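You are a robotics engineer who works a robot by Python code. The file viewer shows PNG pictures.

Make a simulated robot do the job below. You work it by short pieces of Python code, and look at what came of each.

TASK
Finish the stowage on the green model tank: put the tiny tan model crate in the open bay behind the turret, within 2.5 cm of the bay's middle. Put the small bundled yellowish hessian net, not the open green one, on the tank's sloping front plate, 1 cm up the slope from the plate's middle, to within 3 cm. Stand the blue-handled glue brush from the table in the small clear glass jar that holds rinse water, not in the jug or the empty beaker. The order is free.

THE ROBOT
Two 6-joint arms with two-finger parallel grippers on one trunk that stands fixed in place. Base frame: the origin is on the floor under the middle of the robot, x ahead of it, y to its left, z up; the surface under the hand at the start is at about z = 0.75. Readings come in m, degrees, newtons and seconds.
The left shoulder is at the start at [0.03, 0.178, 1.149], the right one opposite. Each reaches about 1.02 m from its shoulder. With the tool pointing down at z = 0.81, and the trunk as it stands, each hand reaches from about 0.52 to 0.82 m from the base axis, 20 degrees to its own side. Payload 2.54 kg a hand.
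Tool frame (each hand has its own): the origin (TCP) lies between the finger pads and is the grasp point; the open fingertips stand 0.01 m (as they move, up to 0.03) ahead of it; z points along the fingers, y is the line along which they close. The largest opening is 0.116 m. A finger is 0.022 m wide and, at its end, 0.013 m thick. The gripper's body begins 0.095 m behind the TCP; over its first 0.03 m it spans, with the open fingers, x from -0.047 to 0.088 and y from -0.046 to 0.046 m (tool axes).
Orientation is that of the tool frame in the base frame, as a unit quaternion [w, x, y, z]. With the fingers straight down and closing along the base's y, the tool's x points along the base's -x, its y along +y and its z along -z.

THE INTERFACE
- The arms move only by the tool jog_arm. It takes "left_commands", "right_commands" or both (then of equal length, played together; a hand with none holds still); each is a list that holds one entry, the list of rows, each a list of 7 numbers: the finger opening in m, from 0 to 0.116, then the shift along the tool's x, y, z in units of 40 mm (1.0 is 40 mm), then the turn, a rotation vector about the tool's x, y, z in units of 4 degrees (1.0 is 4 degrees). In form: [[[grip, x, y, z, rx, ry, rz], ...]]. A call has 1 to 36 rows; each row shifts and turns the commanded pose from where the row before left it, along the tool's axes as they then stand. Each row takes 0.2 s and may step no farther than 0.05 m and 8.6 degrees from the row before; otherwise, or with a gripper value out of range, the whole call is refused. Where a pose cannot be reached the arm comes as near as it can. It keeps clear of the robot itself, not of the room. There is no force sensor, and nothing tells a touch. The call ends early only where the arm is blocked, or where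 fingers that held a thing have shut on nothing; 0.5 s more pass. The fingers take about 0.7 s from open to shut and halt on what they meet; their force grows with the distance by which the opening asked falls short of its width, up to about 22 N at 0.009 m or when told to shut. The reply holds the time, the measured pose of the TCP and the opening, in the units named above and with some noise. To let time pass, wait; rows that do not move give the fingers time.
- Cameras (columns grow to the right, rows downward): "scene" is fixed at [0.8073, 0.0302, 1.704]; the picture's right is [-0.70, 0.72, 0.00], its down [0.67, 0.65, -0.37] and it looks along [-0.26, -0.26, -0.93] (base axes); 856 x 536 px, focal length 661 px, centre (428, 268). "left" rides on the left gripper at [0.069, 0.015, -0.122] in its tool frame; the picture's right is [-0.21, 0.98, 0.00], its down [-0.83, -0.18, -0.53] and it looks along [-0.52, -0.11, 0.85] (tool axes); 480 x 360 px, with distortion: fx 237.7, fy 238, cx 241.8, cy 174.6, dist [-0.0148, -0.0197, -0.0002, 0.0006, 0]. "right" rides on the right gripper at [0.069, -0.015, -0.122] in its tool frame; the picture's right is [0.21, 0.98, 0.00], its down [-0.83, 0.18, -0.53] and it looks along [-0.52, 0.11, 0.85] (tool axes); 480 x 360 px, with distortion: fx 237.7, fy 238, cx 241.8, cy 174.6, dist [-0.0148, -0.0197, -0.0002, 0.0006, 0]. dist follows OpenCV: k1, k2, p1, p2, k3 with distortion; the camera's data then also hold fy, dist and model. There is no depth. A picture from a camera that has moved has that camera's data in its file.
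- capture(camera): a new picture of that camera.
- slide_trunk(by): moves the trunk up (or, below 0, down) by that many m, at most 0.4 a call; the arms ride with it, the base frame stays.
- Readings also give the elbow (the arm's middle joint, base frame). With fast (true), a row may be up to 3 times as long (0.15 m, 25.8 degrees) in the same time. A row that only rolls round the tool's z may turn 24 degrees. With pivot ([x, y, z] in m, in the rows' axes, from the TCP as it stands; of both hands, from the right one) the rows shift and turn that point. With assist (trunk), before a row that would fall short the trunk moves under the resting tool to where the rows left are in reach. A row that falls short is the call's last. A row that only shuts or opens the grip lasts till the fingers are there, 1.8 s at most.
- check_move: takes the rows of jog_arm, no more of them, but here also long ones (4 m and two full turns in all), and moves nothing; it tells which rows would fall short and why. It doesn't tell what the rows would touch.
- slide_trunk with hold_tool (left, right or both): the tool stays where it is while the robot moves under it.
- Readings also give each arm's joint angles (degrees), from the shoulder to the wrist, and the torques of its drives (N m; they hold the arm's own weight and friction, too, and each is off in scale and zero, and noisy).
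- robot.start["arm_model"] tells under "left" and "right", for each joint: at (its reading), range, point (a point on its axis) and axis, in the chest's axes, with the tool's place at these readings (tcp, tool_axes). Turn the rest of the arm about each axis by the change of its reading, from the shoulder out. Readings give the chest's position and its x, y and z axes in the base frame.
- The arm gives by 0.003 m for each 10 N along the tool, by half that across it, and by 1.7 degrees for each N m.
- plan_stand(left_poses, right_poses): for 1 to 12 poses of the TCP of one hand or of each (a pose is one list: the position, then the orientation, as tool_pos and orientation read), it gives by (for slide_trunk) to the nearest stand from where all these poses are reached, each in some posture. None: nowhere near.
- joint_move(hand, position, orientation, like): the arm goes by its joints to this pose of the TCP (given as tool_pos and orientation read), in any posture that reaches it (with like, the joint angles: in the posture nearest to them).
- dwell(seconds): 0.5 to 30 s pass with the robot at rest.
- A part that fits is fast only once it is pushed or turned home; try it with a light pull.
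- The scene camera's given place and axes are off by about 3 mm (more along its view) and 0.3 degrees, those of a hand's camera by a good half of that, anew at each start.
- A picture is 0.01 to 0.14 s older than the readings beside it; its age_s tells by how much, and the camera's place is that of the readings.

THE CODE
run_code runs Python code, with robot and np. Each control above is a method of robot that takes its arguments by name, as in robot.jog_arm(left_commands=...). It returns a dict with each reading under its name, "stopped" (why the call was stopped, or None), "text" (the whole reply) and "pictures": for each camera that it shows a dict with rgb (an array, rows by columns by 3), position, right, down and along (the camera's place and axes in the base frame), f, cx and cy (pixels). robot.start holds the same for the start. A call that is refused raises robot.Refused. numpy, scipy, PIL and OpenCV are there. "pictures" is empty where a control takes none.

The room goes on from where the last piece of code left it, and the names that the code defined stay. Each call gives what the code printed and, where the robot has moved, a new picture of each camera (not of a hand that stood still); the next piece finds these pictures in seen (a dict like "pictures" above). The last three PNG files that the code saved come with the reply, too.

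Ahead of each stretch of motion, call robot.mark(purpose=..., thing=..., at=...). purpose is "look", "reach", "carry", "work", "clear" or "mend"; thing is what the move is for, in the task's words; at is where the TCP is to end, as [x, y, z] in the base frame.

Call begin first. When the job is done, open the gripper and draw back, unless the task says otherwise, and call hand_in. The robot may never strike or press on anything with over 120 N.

Request:
begin()

```text
The code runs in /workdir/runs/start0.
time: 0.0
left_tool_pos: [0.4519, 0.0953, 1.0522]
left_orientation: [0.0, 0.0, 1.0, 0.0]
left_opening: 0.1159
left_joint angles: [-10.9, 10.6, 0.0, 126.9, 0.0, 89.9, 10.9]
left_joint torques: [-0.67, -12.87, -0.57, -12.1, -0.32, 0.19, -0.15]
left_elbow: [0.0913, 0.1678, 1.4942]
right_tool_pos: [0.4969, -0.3443, 1.0492]
right_orientation: [-0.001, 0.001, 1.0, 0.0]
right_opening: 0.116
right_joint angles: [19.7, 20.2, 0.0, 124.3, 0.0, 89.9, -19.7]
right_joint torques: [1.34, -22.71, -2.21, -15.49, 0.05, 0.17, 0.0]
right_elbow: [0.1464, -0.2189, 1.4778]
trunk travel left (down, up): [-0.197, 0.343]
chest position: [0.0033, 0.0003, 1.1466]
chest axes: [[1.0, -0.0002, -0.0025], [0.0002, 1.0, 0.0007], [0.0025, -0.0007, 1.0]]
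at 0 s; pictures: scene, right, left
```

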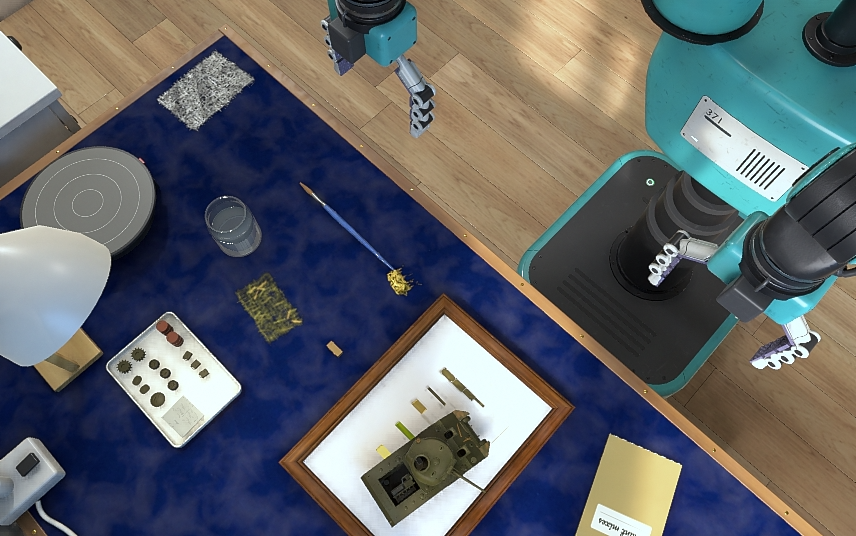

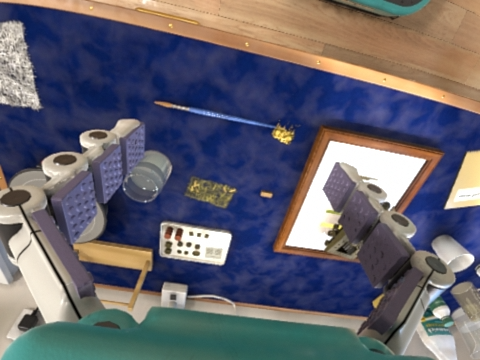

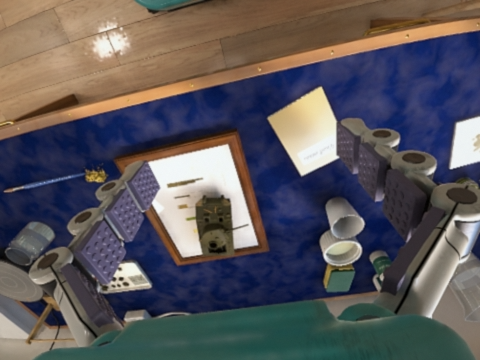

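```python
from PIL import Image
import cv2, json
S=robot.start
print(S.keys())
for k,p in S['pictures'].items():
    print(k,{a:(b if a!='rgb' else b.shape) for a,b in p.items()})
print(S['arm_model'])
def crop(p,box,s,name):
    im=Image.fromarray(p['rgb']).crop(box)
    im=im.resize((im.width*s,im.height*s),Image.BICUBIC); im.save(name)
P0=S['pictures']
crop(P0['scene'],(340,350,520,536),6,'a.png')
crop(P0['scene'],(180,160,440,380),4,'b.png')
crop(P0['left'],(150,150,290,280),7,'c.png')
```

```text
dict_keys(['stopped', 'text', 'time', 'left_tool_pos', 'left_orientation', 'left_opening', 'left_joint angles', 'left_joint torques', 'left_elbow', 'right_tool_pos', 'right_orientation', 'right_opening', 'right_joint angles', 'right_joint torques', 'right_elbow', 'trunk travel left (down, up)', 'chest position', 'chest axes', 'pictures', 'arm_model'])
scene {'position': array([0.8073, 0.0302, 1.704 ]), 'right': array([-0.6962,  0.7178,  0.    ]), 'down': array([ 0.6673,  0.6472, -0.3685]), 'along': array([-0.2646, -0.2566, -0.9296]), 'f': 661.1, 'cx': 428.0, 'cy': 268.0, 'age_s': 0.068, 'rgb': (536, 856, 3)}
right {'position': array([ 0.4264, -0.3603,  1.1705]), 'right': array([-0.2141,  0.9768, -0.0021]), 'down': array([0.8264, 0.1823, 0.5328]), 'along': array([ 0.5208,  0.1124, -0.8462]), 'f': 237.7, 'cx': 241.8, 'cy': 174.6, 'fy': 238.0, 'dist': array([-0.0148, -0.0197, -0.0002,  0.0006,  0.    ]), 'model': 'radial', 'age_s': 0.039, 'rgb': (360, 480, 3)}
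left {'position': array([0.3823, 0.1115, 1.1753]), 'right': array([ 0.2141,  0.9768, -0.0011]), 'down': array([ 0.8261, -0.1804,  0.534 ]), 'along': array([ 0.5214, -0.1153, -0.8455]), 'f': 237.7, 'cx': 241.8, 'cy': 174.6, 'fy': 238.0, 'dist': array([-0.0148, -0.0197, -0.0002,  0.0006,  0.    ]), 'model': 'radial', 'age_s': 0.039, 'rgb': (360, 480, 3)}
{'left': {'at': [-10.93, 10.63, 0.0, 126.89, -0.02, 89.91, 10.91], 'range': [[-129.0, 129.0], [-52.0, 84.0], [0.0, 0.0], [28.0, 167.0], [-164.0, 164.0], [-115.0, 115.0], [-172.0, 172.0]], 'point': [[0.0275, 0.1788, -0.1625], [0.0271, 0.1789, 0.0013], [0.0461, 0.1752, 0.1056], [0.0903, 0.1667, 0.349], [0.3471, 0.1171, 0.1537], [0.4453, 0.0982, 0.154], [0.4456, 0.0981, 0.089]], 'axis': [[-0.0025, 0.0007, 1.0], [0.0, 0.0, 0.0], [0.0, 0.0, 0.0], [0.0, 0.0, 0.0], [-0.9819, 0.1895, -0.0026], [0.1895, 0.9819, 0.0001], [-0.0041, 0.0006, 1.0]], 'slides': [False, False, False, False, False, False, False], 'tcp': [0.4463, 0.098, -0.091], 'tool_axes': [[-1.0, 0.0002, -0.0041], [0.0002, 1.0, -0.0006], [0.0041, -0.0006, -1.0]]}, 'right': {'at': [19.73, 20.22, 0.0, 124.27, 0.02, 89.92, -19.71], 'range': [[-129.0, 129.0], [-52.0, 84.0], [0.0, 0.0], [28.0, 167.0], [-164.0, 164.0], [-115.0, 115.0], [-172.0, 172.0]], 'point': [[0.0275, -0.1775, -0.1622], [0.0271, -0.1774, 0.0015], [0.0614, -0.1897, 0.1011], [0.1414, -0.2184, 0.3336], [0.3957, -0.3096, 0.1505], [0.4899, -0.3433, 0.1508], [0.4901, -0.3434, 0.0858]], 'axis': [[0.0025, -0.0007, -1.0], [0.0, 0.0, 0.0], [0.0, 0.0, 0.0], [0.0, 0.0, 0.0], [0.9413, -0.3375, 0.0025], [0.3375, 0.9413, 0.0006], [0.004, -0.0008, -1.0]], 'slides': [False, False, False, False, False, False, False], 'tcp': [0.4908, -0.3435, -0.0942], 'tool_axes': [[-1.0, 0.0003, -0.004], [0.0003, 1.0, -0.0008], [0.004, -0.0008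, -1.0]]}}
at 0 s; pictures: a.png, b.png, c.png
```

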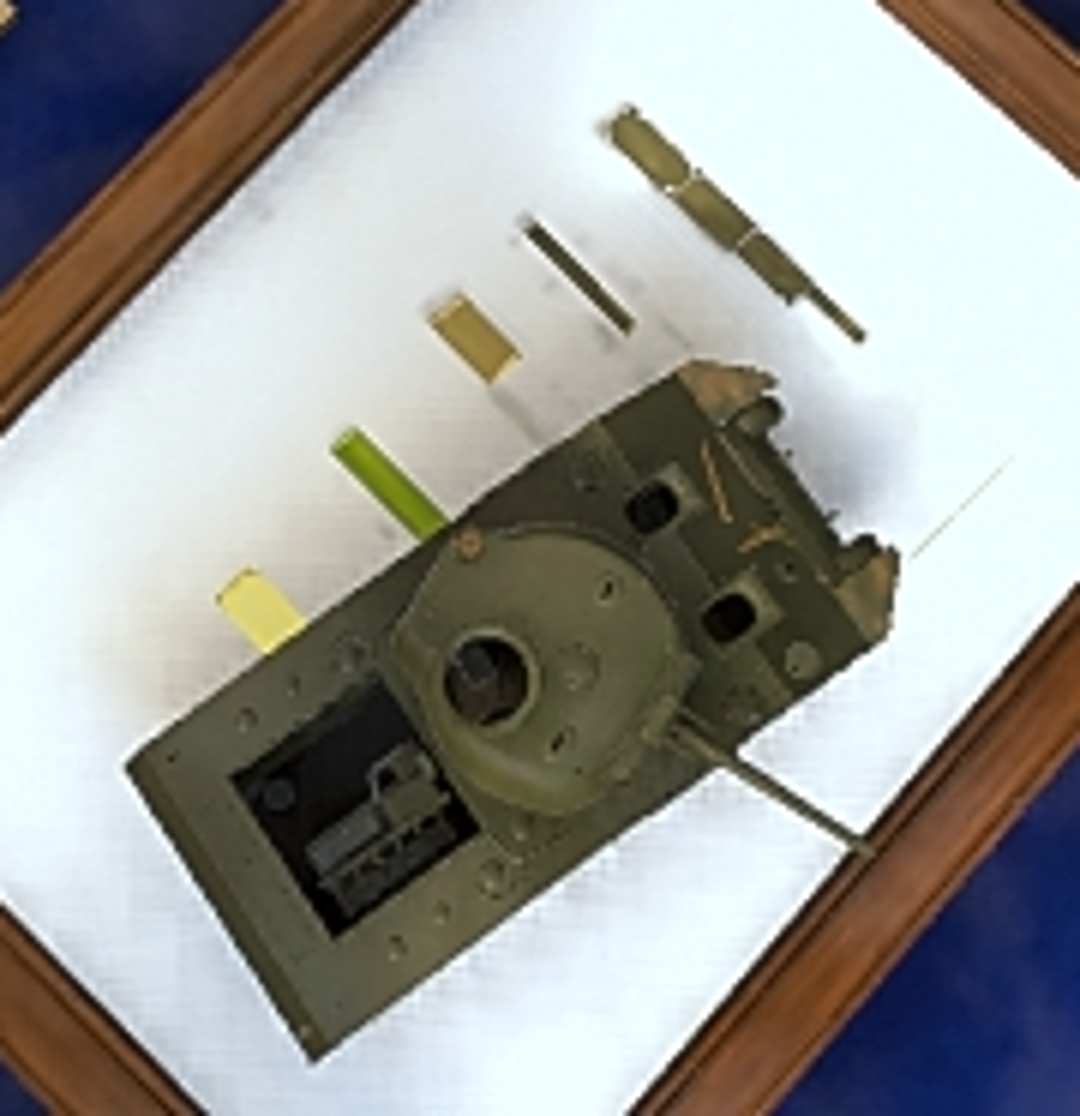

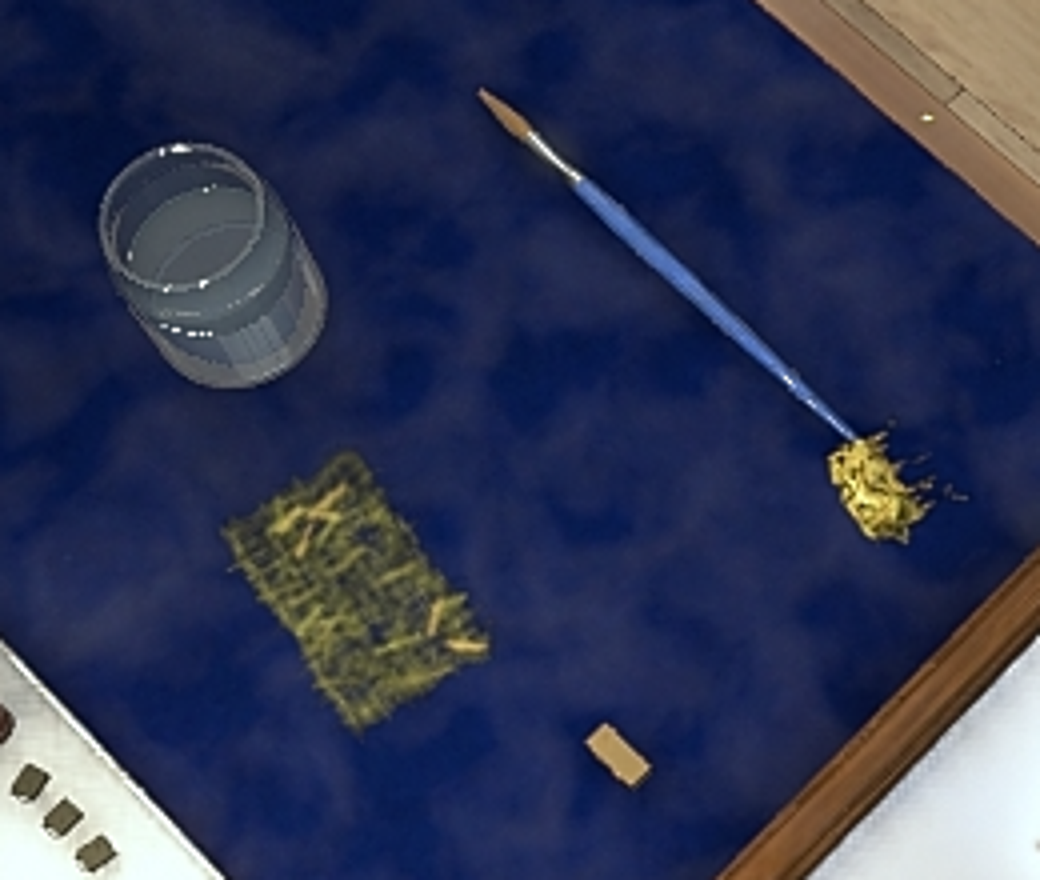

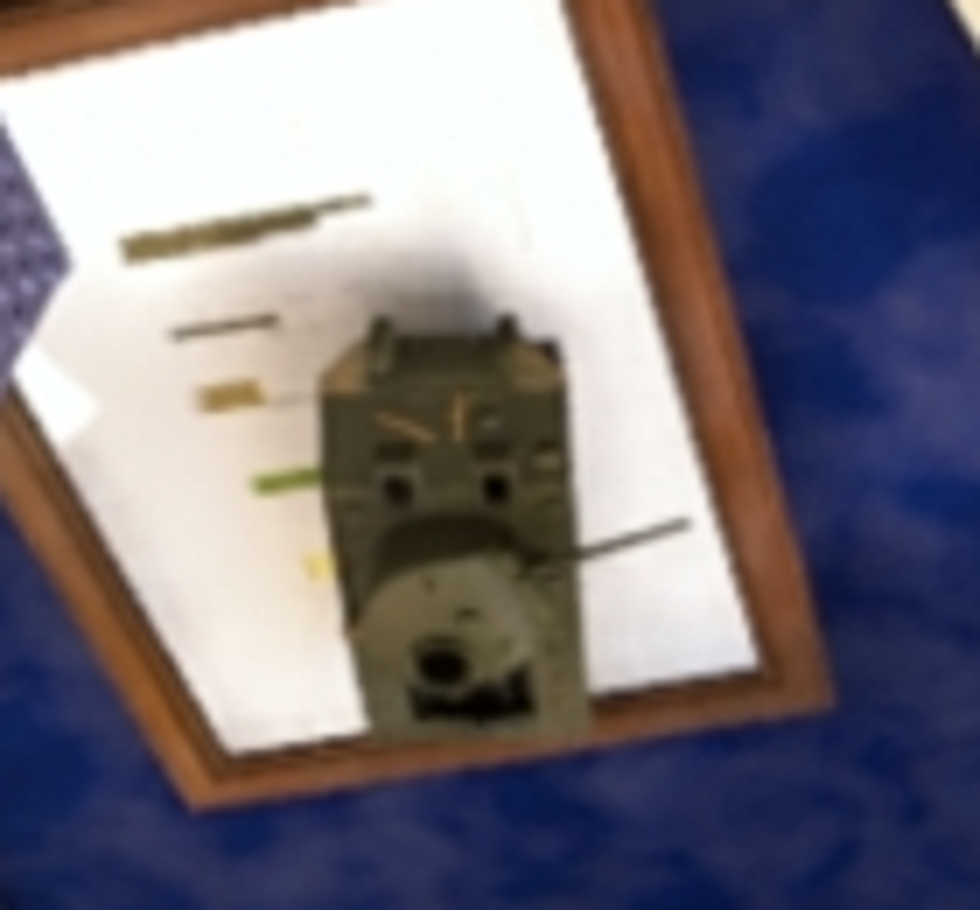

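```python
from scipy.spatial.transform import Rotation as Rot, Slerp
from PIL import ImageDraw
def ray(p,u,v):
    if 'dist' in p:
        K=np.array([[p['f'],0,p['cx']],[0,p['fy'],p['cy']],[0,0,1.]])
        x,y=cv2.undistortPoints(np.array([[[u,v]]],float),K,np.array(p['dist'],float))[0,0]
    else:
        x=(u-p['cx'])/p['f'];y=(v-p['cy'])/p['f']
    d=np.array(p['right'])*x+np.array(p['down'])*y+np.array(p['along'])
    return np.array(p['position'],float),d/np.linalg.norm(d)
def onz(p,u,v,z):
    o,d=ray(p,u,v);return o+d*(z-o[2])/d[2]
def proj(p,X):
    X=np.atleast_2d(X)-np.array(p['position'])
    c=np.stack([X@p['right'],X@p['down'],X@p['along']],1)
    if 'dist' in p:
        K=np.array([[p['f'],0,p['cx']],[0,p['fy'],p['cy']],[0,0,1.]])
        return cv2.projectPoints(c,np.zeros(3),np.zeros(3),K,np.array(p['dist'],float))[0][:,0]
    return np.stack([p['cx']+p['f']*c[:,0]/c[:,2],p['cy']+p['f']*c[:,1]/c[:,2]],1)
def tri(*obs):
    A=np.zeros((3,3));b=np.zeros(3);rs=[]
    for p,u,v in obs:
        o,d=ray(p,u,v);M=np.eye(3)-np.outer(d,d);A+=M;b+=M@o;rs.append((o,M))
    X=np.linalg.solve(A,b)
    return X.round(4),[round(float(np.linalg.norm(M@(X-o))),4) for o,M in rs]
def zoom(p,box,s,name,grid=10,pts=None,gamma=1.0):
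    a=p['rgb'].astype(float)/255
    a=(a**gamma*255).clip(0,255).astype(np.uint8)
    im=Image.fromarray(a).crop(box)
    im=im.resize((im.width*s,im.height*s),Image.BICUBIC)
    d=ImageDraw.Draw(im)
    if grid:
        for u in range((box[0]//grid+1)*grid,box[2],grid):
            x=(u-box[0]+.5)*s; d.line([(x,0),(x,8)],fill=(255,0,0)); d.text((x+2,8),str(u),fill=(255,60,60))
            for v in range((box[1]//grid+1)*grid,box[3],grid):
                y=(v-box[1]+.5)*s; d.ellipse([x-1,y-1,x+1,y+1],fill=(255,0,0))
        for v in range((box[1]//grid+1)*grid,box[3],grid):
            y=(v-box[1]+.5)*s; d.line([(0,y),(8,y)],fill=(255,0,0)); d.text((10,y-4),str(v),fill=(255,60,60))
    if pts is not None:
        for u,v in proj(p,pts):
            x=(u-box[0]+.5)*s;y=(v-box[1]+.5)*s
            d.line([(x-5,y),(x+5,y)],fill=(0,255,255));d.line([(x,y-5),(x,y+5)],fill=(0,255,255))
    im.save(name)
def avgcap(cam,n=8):
    ps=[]
    for i in range(n):
        r=robot.capture(camera=cam); ps.append(r['pictures'][cam])
    p=dict(ps[-1]); p['rgb']=np.mean([q['rgb'] for q in ps],0).round().astype(np.uint8)
    for k in ['position','right','down','along']: p[k]=np.mean([q[k] for q in ps],0)
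    return p
A0={c:avgcap(c,6) for c in ['scene','left','right']}
zoom(A0['right'],(110,80,320,220),5,'a.png')
zoom(A0['right'],(270,110,480,360),4,'b.png')
zoom(A0['left'],(280,170,480,360),5,'c.png')
print(robot.capture(camera='scene')['text'])
```

```text
taken
at 0 s; pictures: a.png, b.png, c.png
```

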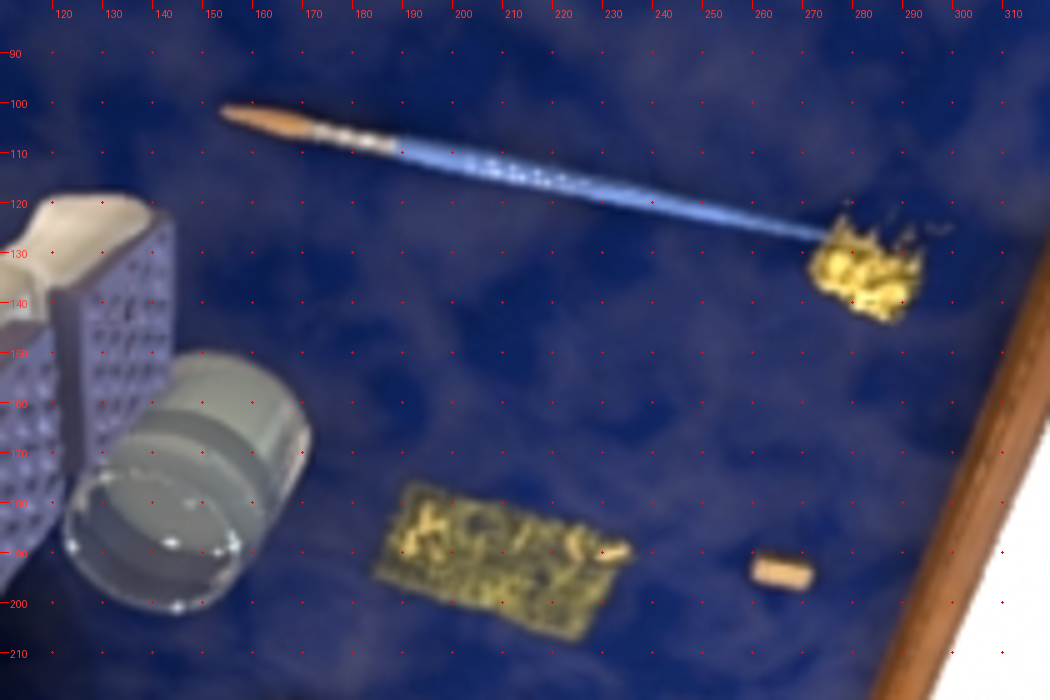

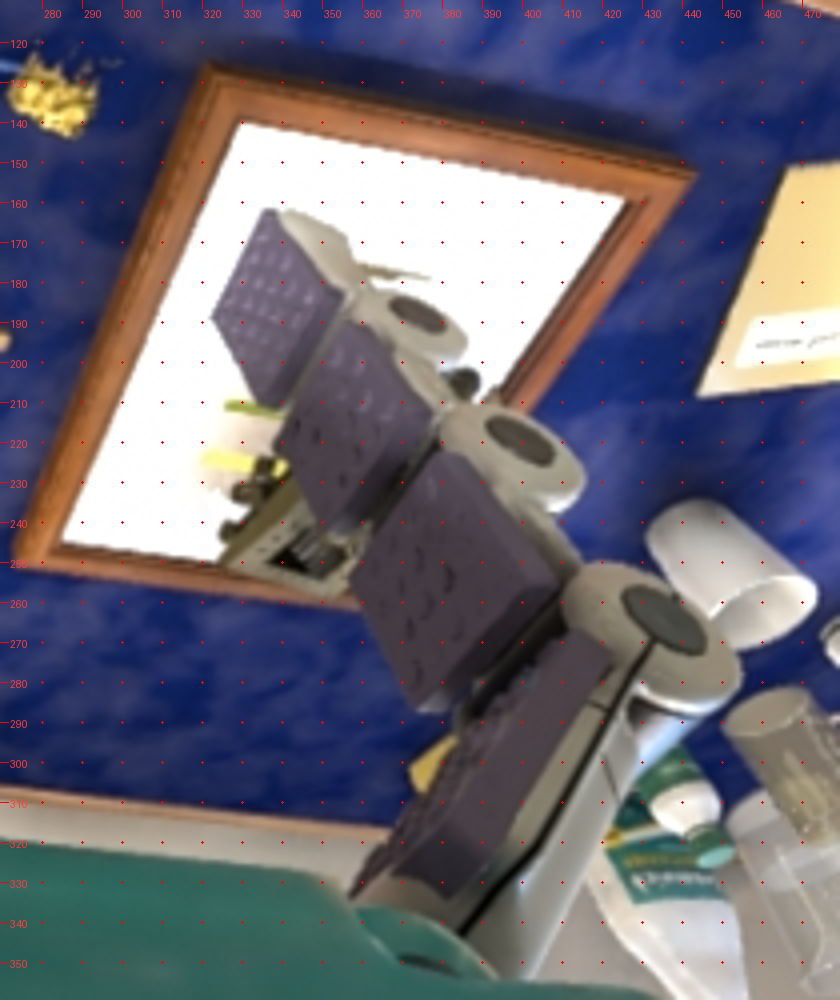

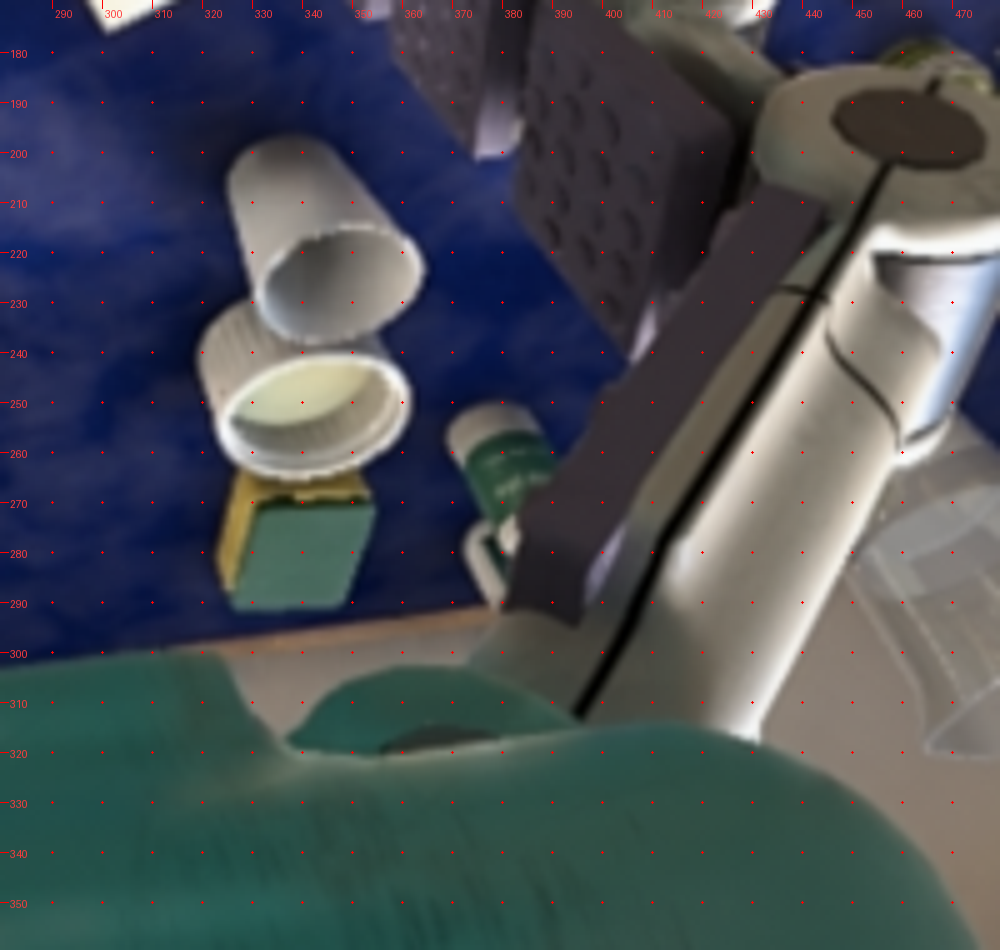

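```python
zoom(A0['scene'],(350,395,500,536),8,'a.png',gamma=0.6)
zoom(A0['left'],(185,180,260,265),12,'b.png',gamma=0.6)
zoom(A0['left'],(0,150,130,280),8,'c.png')
```

```text
at 0 s; pictures: a.png, b.png, c.png
```

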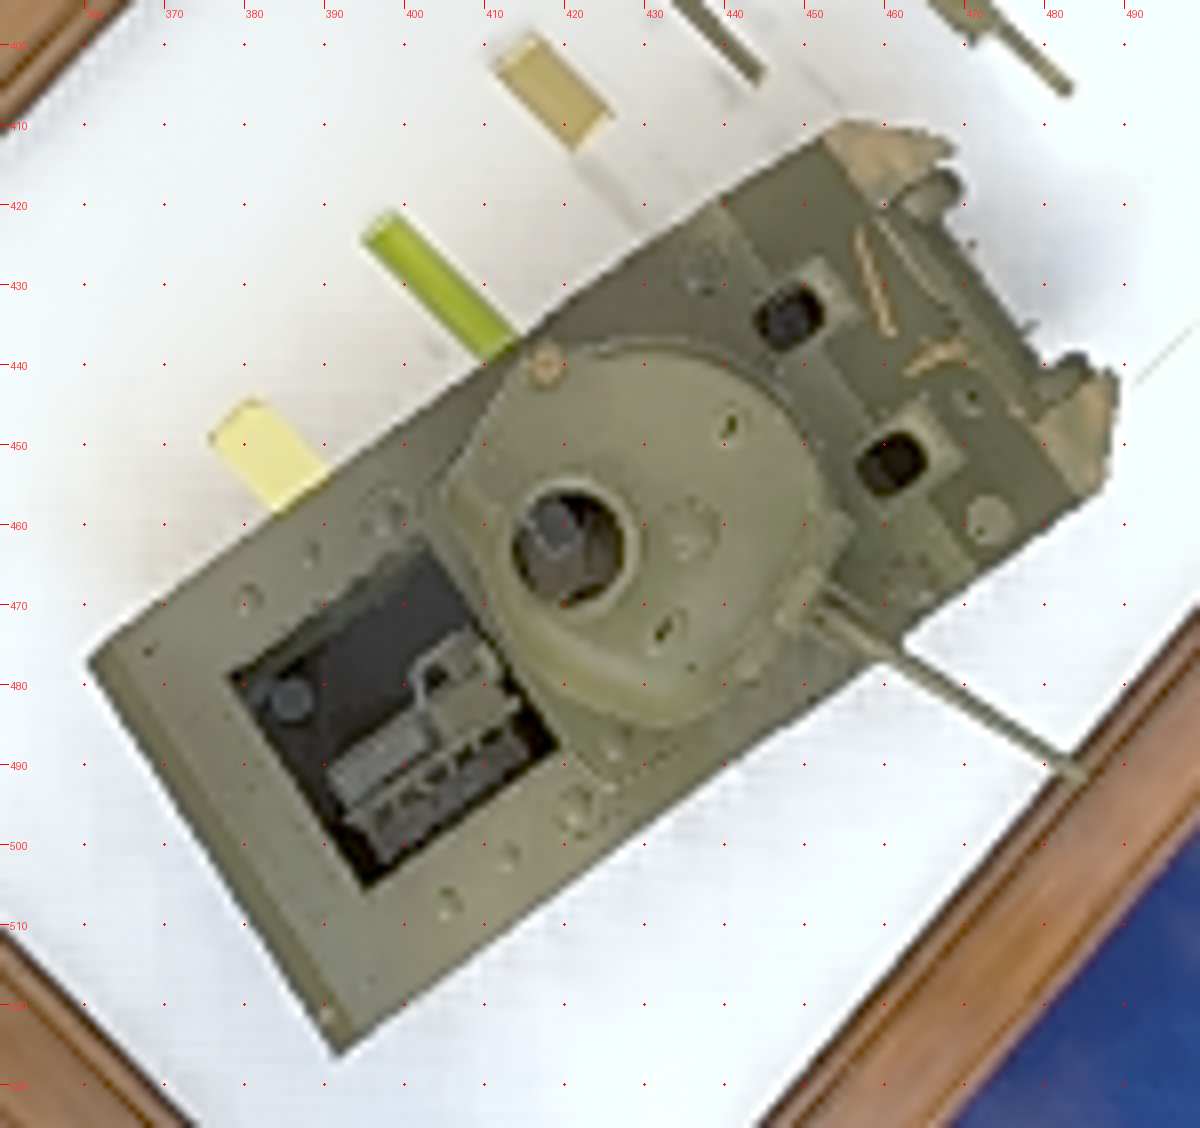

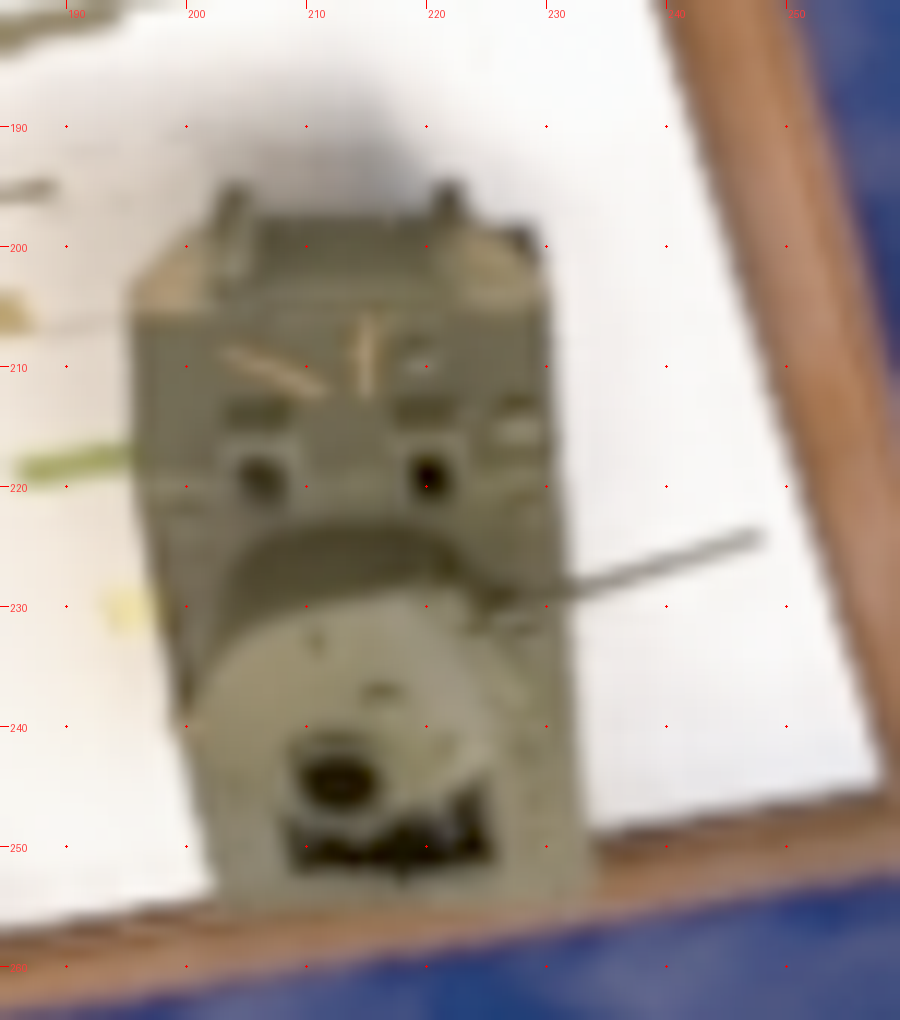

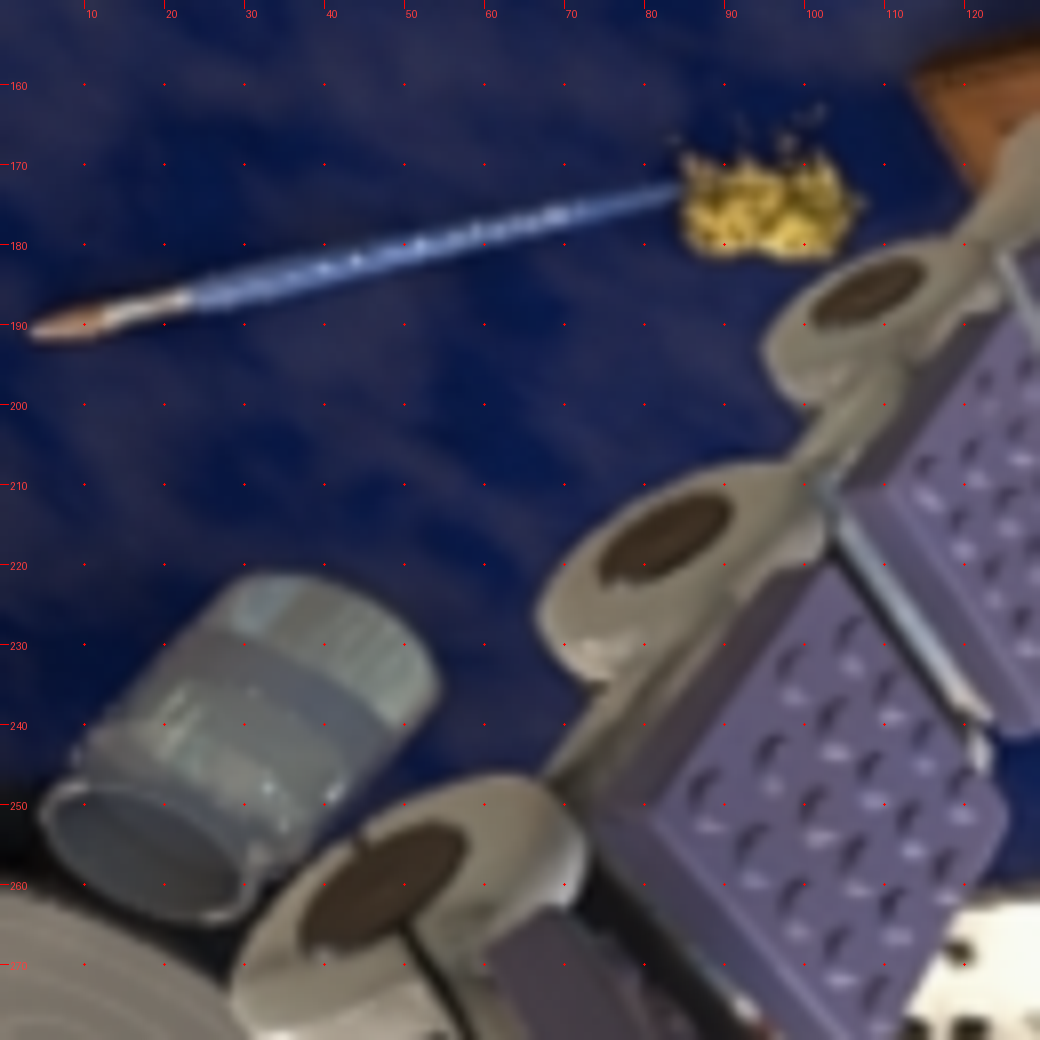

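```python
zoom(A0['scene'],(290,170,430,305),8,'a.png')
zoom(A0['scene'],(195,185,275,265),12,'b.png')
zoom(A0['scene'],(315,330,355,365),24,'c.png',grid=5)
```

```text
at 0 s; pictures: a.png, b.png, c.png
```

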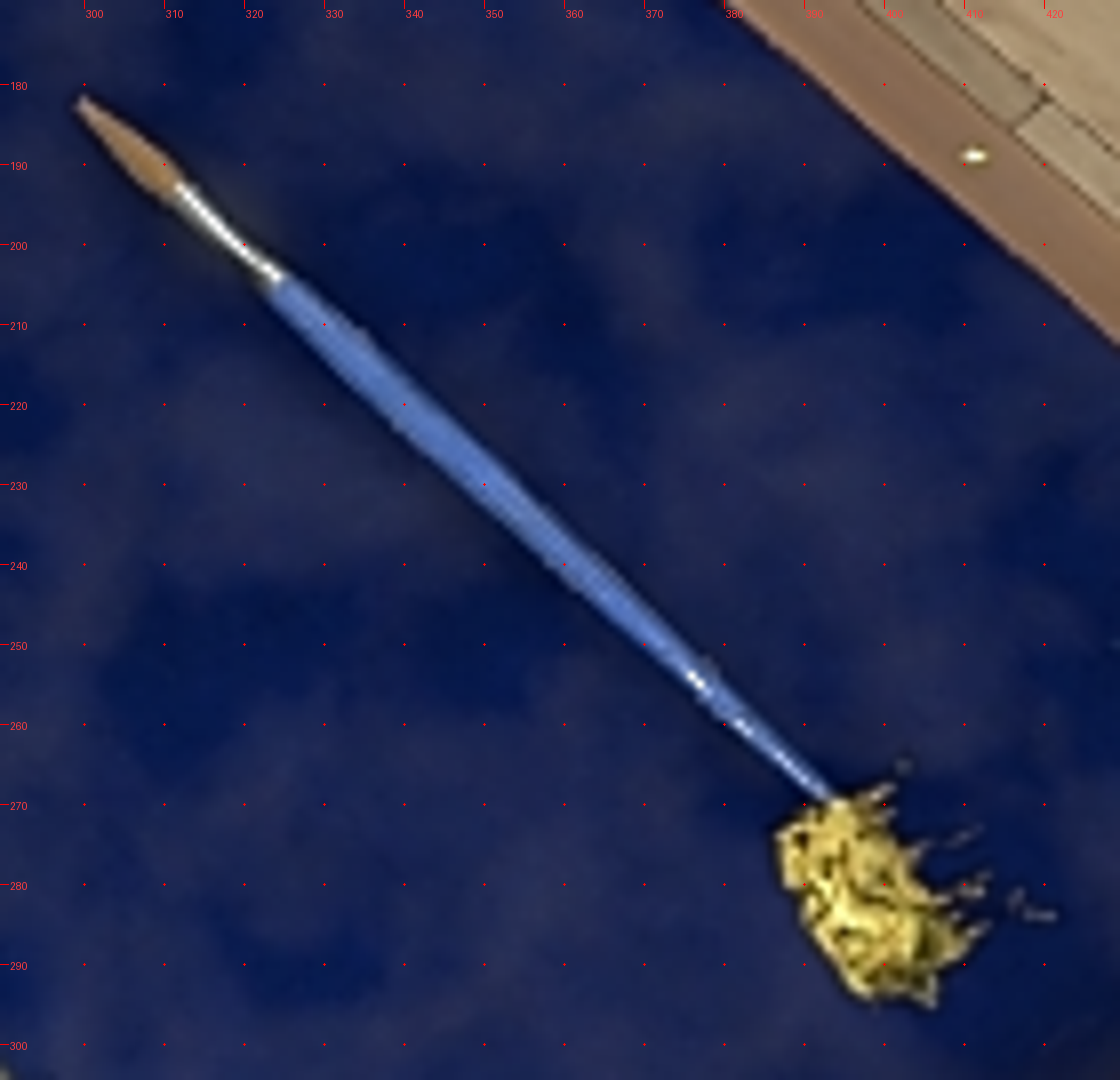

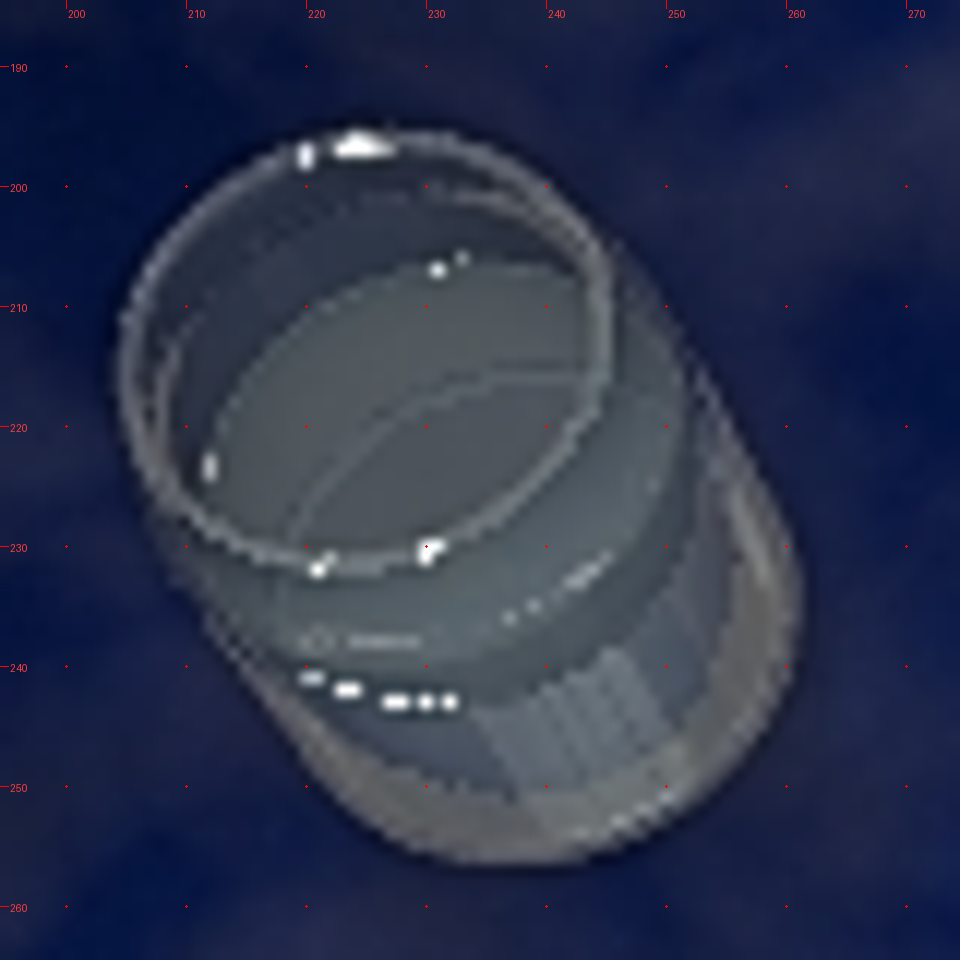

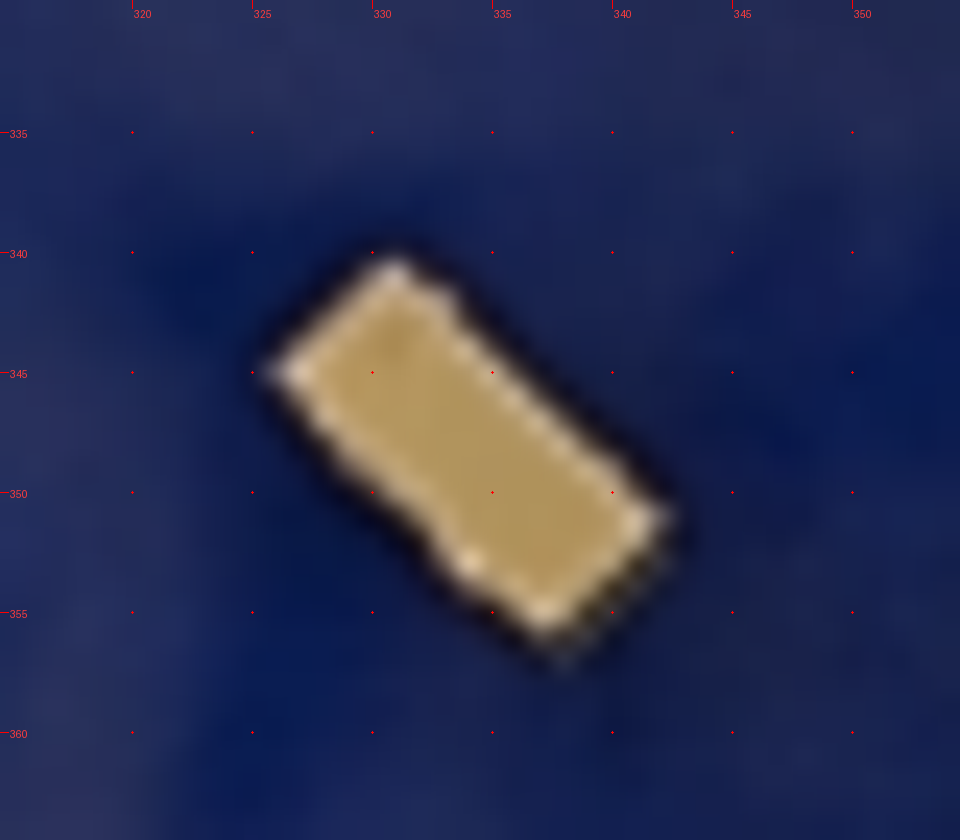

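```python
s,l,r=A0['scene'],A0['left'],A0['right']
print('brush tip',tri((s,299.3,182),(l,3.5,191),(r,153.8,101.7)))
print('ferrule/bristle',tri((s,311.5,192.5),(l,12.5,189.2),(r,171.5,105.3)))
print('ferrule/handle',tri((s,324.7,204.8),(l,23.5,186.7),(r,188.7,109)))
print('handle end',tri((s,393.5,270),(l,84,173.2),(r,275,126.7)))
print('bundle',tri((s,398,282.5),(l,95,176.5),(r,282.5,135.5)))
print('crate top',tri((s,334,348.2),(r,266,194.3)))
print('jar rim',tri((s,224.9,213.9),(l,18,256.2),(r,140,187.6)))
print('green net corners',tri((s,267,273),(r,192,175.5)),tri((s,270,343),(r,226,208)),tri((s,235,292),(r,184,194.5)))
print('hatch R',tri((s,448,434.3),(l,206.3,219.3)))
print('hatch L',tri((s,461,452.5),(l,220.2,219.2)))
print('cupola',tri((s,420.5,463),(l,212.7,244.6)))
print('gun tip',tri((s,485,491.5),(l,248,224.2)))
print('plate low R',tri((s,452,412),(l,195.5,206)))
print('plate low L',tri((s,485,456.5),(l,230,205.5)))
print('plate top R',tri((s,439,420),(l,195.5,219.5)))
print('plate top L',tri((s,471,466),(l,231,219)))
print('stick1 ends',tri((s,457,423),(l,203,208.7)),tri((s,460.8,436),(l,211.5,212)))
print('stick2 ends',tri((s,463,441),(l,215,212.5)),tri((s,470,437.5),(l,215.3,206)))
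print('bay rear R',tri((s,378,479),(l,208.3,252.2),(r,336.5,249.5)))
print('bay rear L',tri((s,395.3,506),(l,225.8,251.7),(r,352,254.5)))
print('hull rear R',tri((s,360.3,477.3),(r,323.5,250.5)))
print('hull rear L',tri((s,391.7,526.7),(l,234,254.5)))
print('frame corners',tri((s,444,294),(l,113.5,159),(r,321.5,125)),tri((s,575,407),(l,238,129),(r,444,152.5)),tri((s,279,462),(l,177,265.5),(r,272.5,251)))
for uv in [(378,479),(395.3,506),(419.7,487.5),(402.7,462)]: print(onz(s,*uv,0.82))
for uv in [(325.7,345),(331,340),(342.5,351),(337.2,356)]: print(onz(s,*uv,0.758))
```

```text
brush tip (array([ 0.5712, -0.4895,  0.7517]), [0.0029, 0.003, 0.0019])
ferrule/bristle (array([ 0.5705, -0.4586,  0.7544]), [0.0033, 0.0031, 0.0027])
ferrule/handle (array([ 0.5707, -0.4279,  0.7534]), [0.0031, 0.003, 0.0021])
handle end (array([ 0.5708, -0.2695,  0.7515]), [0.0048, 0.0042, 0.0031])
bundle (array([ 0.5826, -0.25  ,  0.7531]), [0.0034, 0.0036, 0.0014])
crate top (array([ 0.7238, -0.2427,  0.7513]), [0.0013, 0.0013])
jar rim (array([ 0.7027, -0.4859,  0.8301]), [0.0024, 0.0028, 0.0017])
green net corners (array([ 0.7143, -0.4076,  0.7445]), [0.0011, 0.0011]) (array([ 0.7851, -0.32  ,  0.7454]), [0.0001, 0.0001]) (array([ 0.7692, -0.4198,  0.7435]), [0.0008, 0.0008])
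hatch R (array([ 0.7033, -0.0343,  0.8047]), [0.0011, 0.0011])
hatch L (array([ 0.7086, -0.0057,  0.8054]), [0.001, 0.001])
cupola (array([ 0.7564, -0.0333,  0.8271]), [0.0012, 0.0012])
gun tip (array([0.7238, 0.0499, 0.8168]), [0.0006, 0.0006])
plate low R (array([ 0.676 , -0.0519,  0.7891]), [0.001, 0.001])
plate low L (array([0.6885, 0.02  , 0.7912]), [0.0012, 0.0012])
plate top R (array([ 0.6981, -0.0559,  0.8059]), [0.0013, 0.0013])
plate top L (array([0.7122, 0.016 , 0.8059]), [0.0003, 0.0003])
stick1 ends (array([ 0.6827, -0.0366,  0.7939]), [0.0011, 0.0011]) (array([ 0.6922, -0.0208,  0.7974]), [0.0009, 0.0009])
stick2 ends (array([ 0.695 , -0.0141,  0.7975]), [0.0008, 0.0008]) (array([ 0.6841, -0.0109,  0.79  ]), [0.0009, 0.0009])
bay rear R (array([ 0.8052, -0.0593,  0.8035]), [0.003, 0.0025, 0.0032])
bay rear L (array([ 0.8121, -0.0188,  0.8046]), [0.0038, 0.0028, 0.0041])
hull rear R (array([ 0.8226, -0.0783,  0.7943]), [0.0005, 0.0005])
hull rear L (array([ 0.8366, -0.0069,  0.7937]), [0.0009, 0.0009])
frame corners (array([ 0.5484, -0.1866,  0.7567]), [0.0035, 0.003, 0.0026]) (array([0.5431, 0.0687, 0.7591]), [0.0029, 0.0027, 0.0022]) (array([ 0.887 , -0.1794,  0.7608]), [0.002, 0.0017, 0.0004])
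[ 0.80817242 -0.05786527  0.82      ]
[ 0.81567861 -0.01898939  0.82      ]
[ 0.77847554 -0.0124281   0.82      ]
[ 0.77140513 -0.05000107  0.82      ]
[ 0.73031186 -0.25412217  0.758     ]
[ 0.71972242 -0.25410066  0.758     ]
[ 0.7192961  -0.22977102  0.758     ]
[ 0.72982041 -0.22986168  0.758     ]
at 0 s; pictures: none, as the robot has not moved
```

```python
zoom(A0['scene'],(635,215,835,380),6,'a.png')
zoom(A0['scene'],(305,0,455,150),7,'b.png')
zoom(A0['right'],(0,110,200,360),5,'c.png')
for z in (0.9,1.0,1.1,1.2): print(z,onz(s,110,262,z),onz(s,70,230,z),onz(s,0,232,z),onz(s,30,365,z))
print('lamp base',onz(s,68,360,0.77),'turntable',onz(s,88,203,0.78))
```

```text
0.9 [ 0.8630501  -0.49733148  0.9       ] [ 0.8728392  -0.57385439  0.9       ] [ 0.93970657 -0.63856815  0.9       ] [ 1.01363221 -0.45512077  0.9       ]
1.0 [ 0.856116   -0.43171811  1.        ] [ 0.86468756 -0.49872325  1.        ] [ 0.92323809 -0.55538803  1.        ] [ 0.987969   -0.39475749  1.        ]
1.1 [ 0.84918191 -0.36610474  1.1       ] [ 0.85653592 -0.42359211  1.1       ] [ 0.90676961 -0.47220791  1.1       ] [ 0.96230579 -0.33439421  1.1       ]
1.2 [ 0.84224782 -0.30049138  1.2       ] [ 0.84838428 -0.34846096  1.2       ] [ 0.89030114 -0.38902779  1.2       ] [ 0.93664258 -0.27403093  1.2       ]
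lamp base [ 1.00476485 -0.50056876  0.77      ] turntable [ 0.83609678 -0.68283134  0.78      ]
at 0 s; pictures: a.png, b.png, c.png
```

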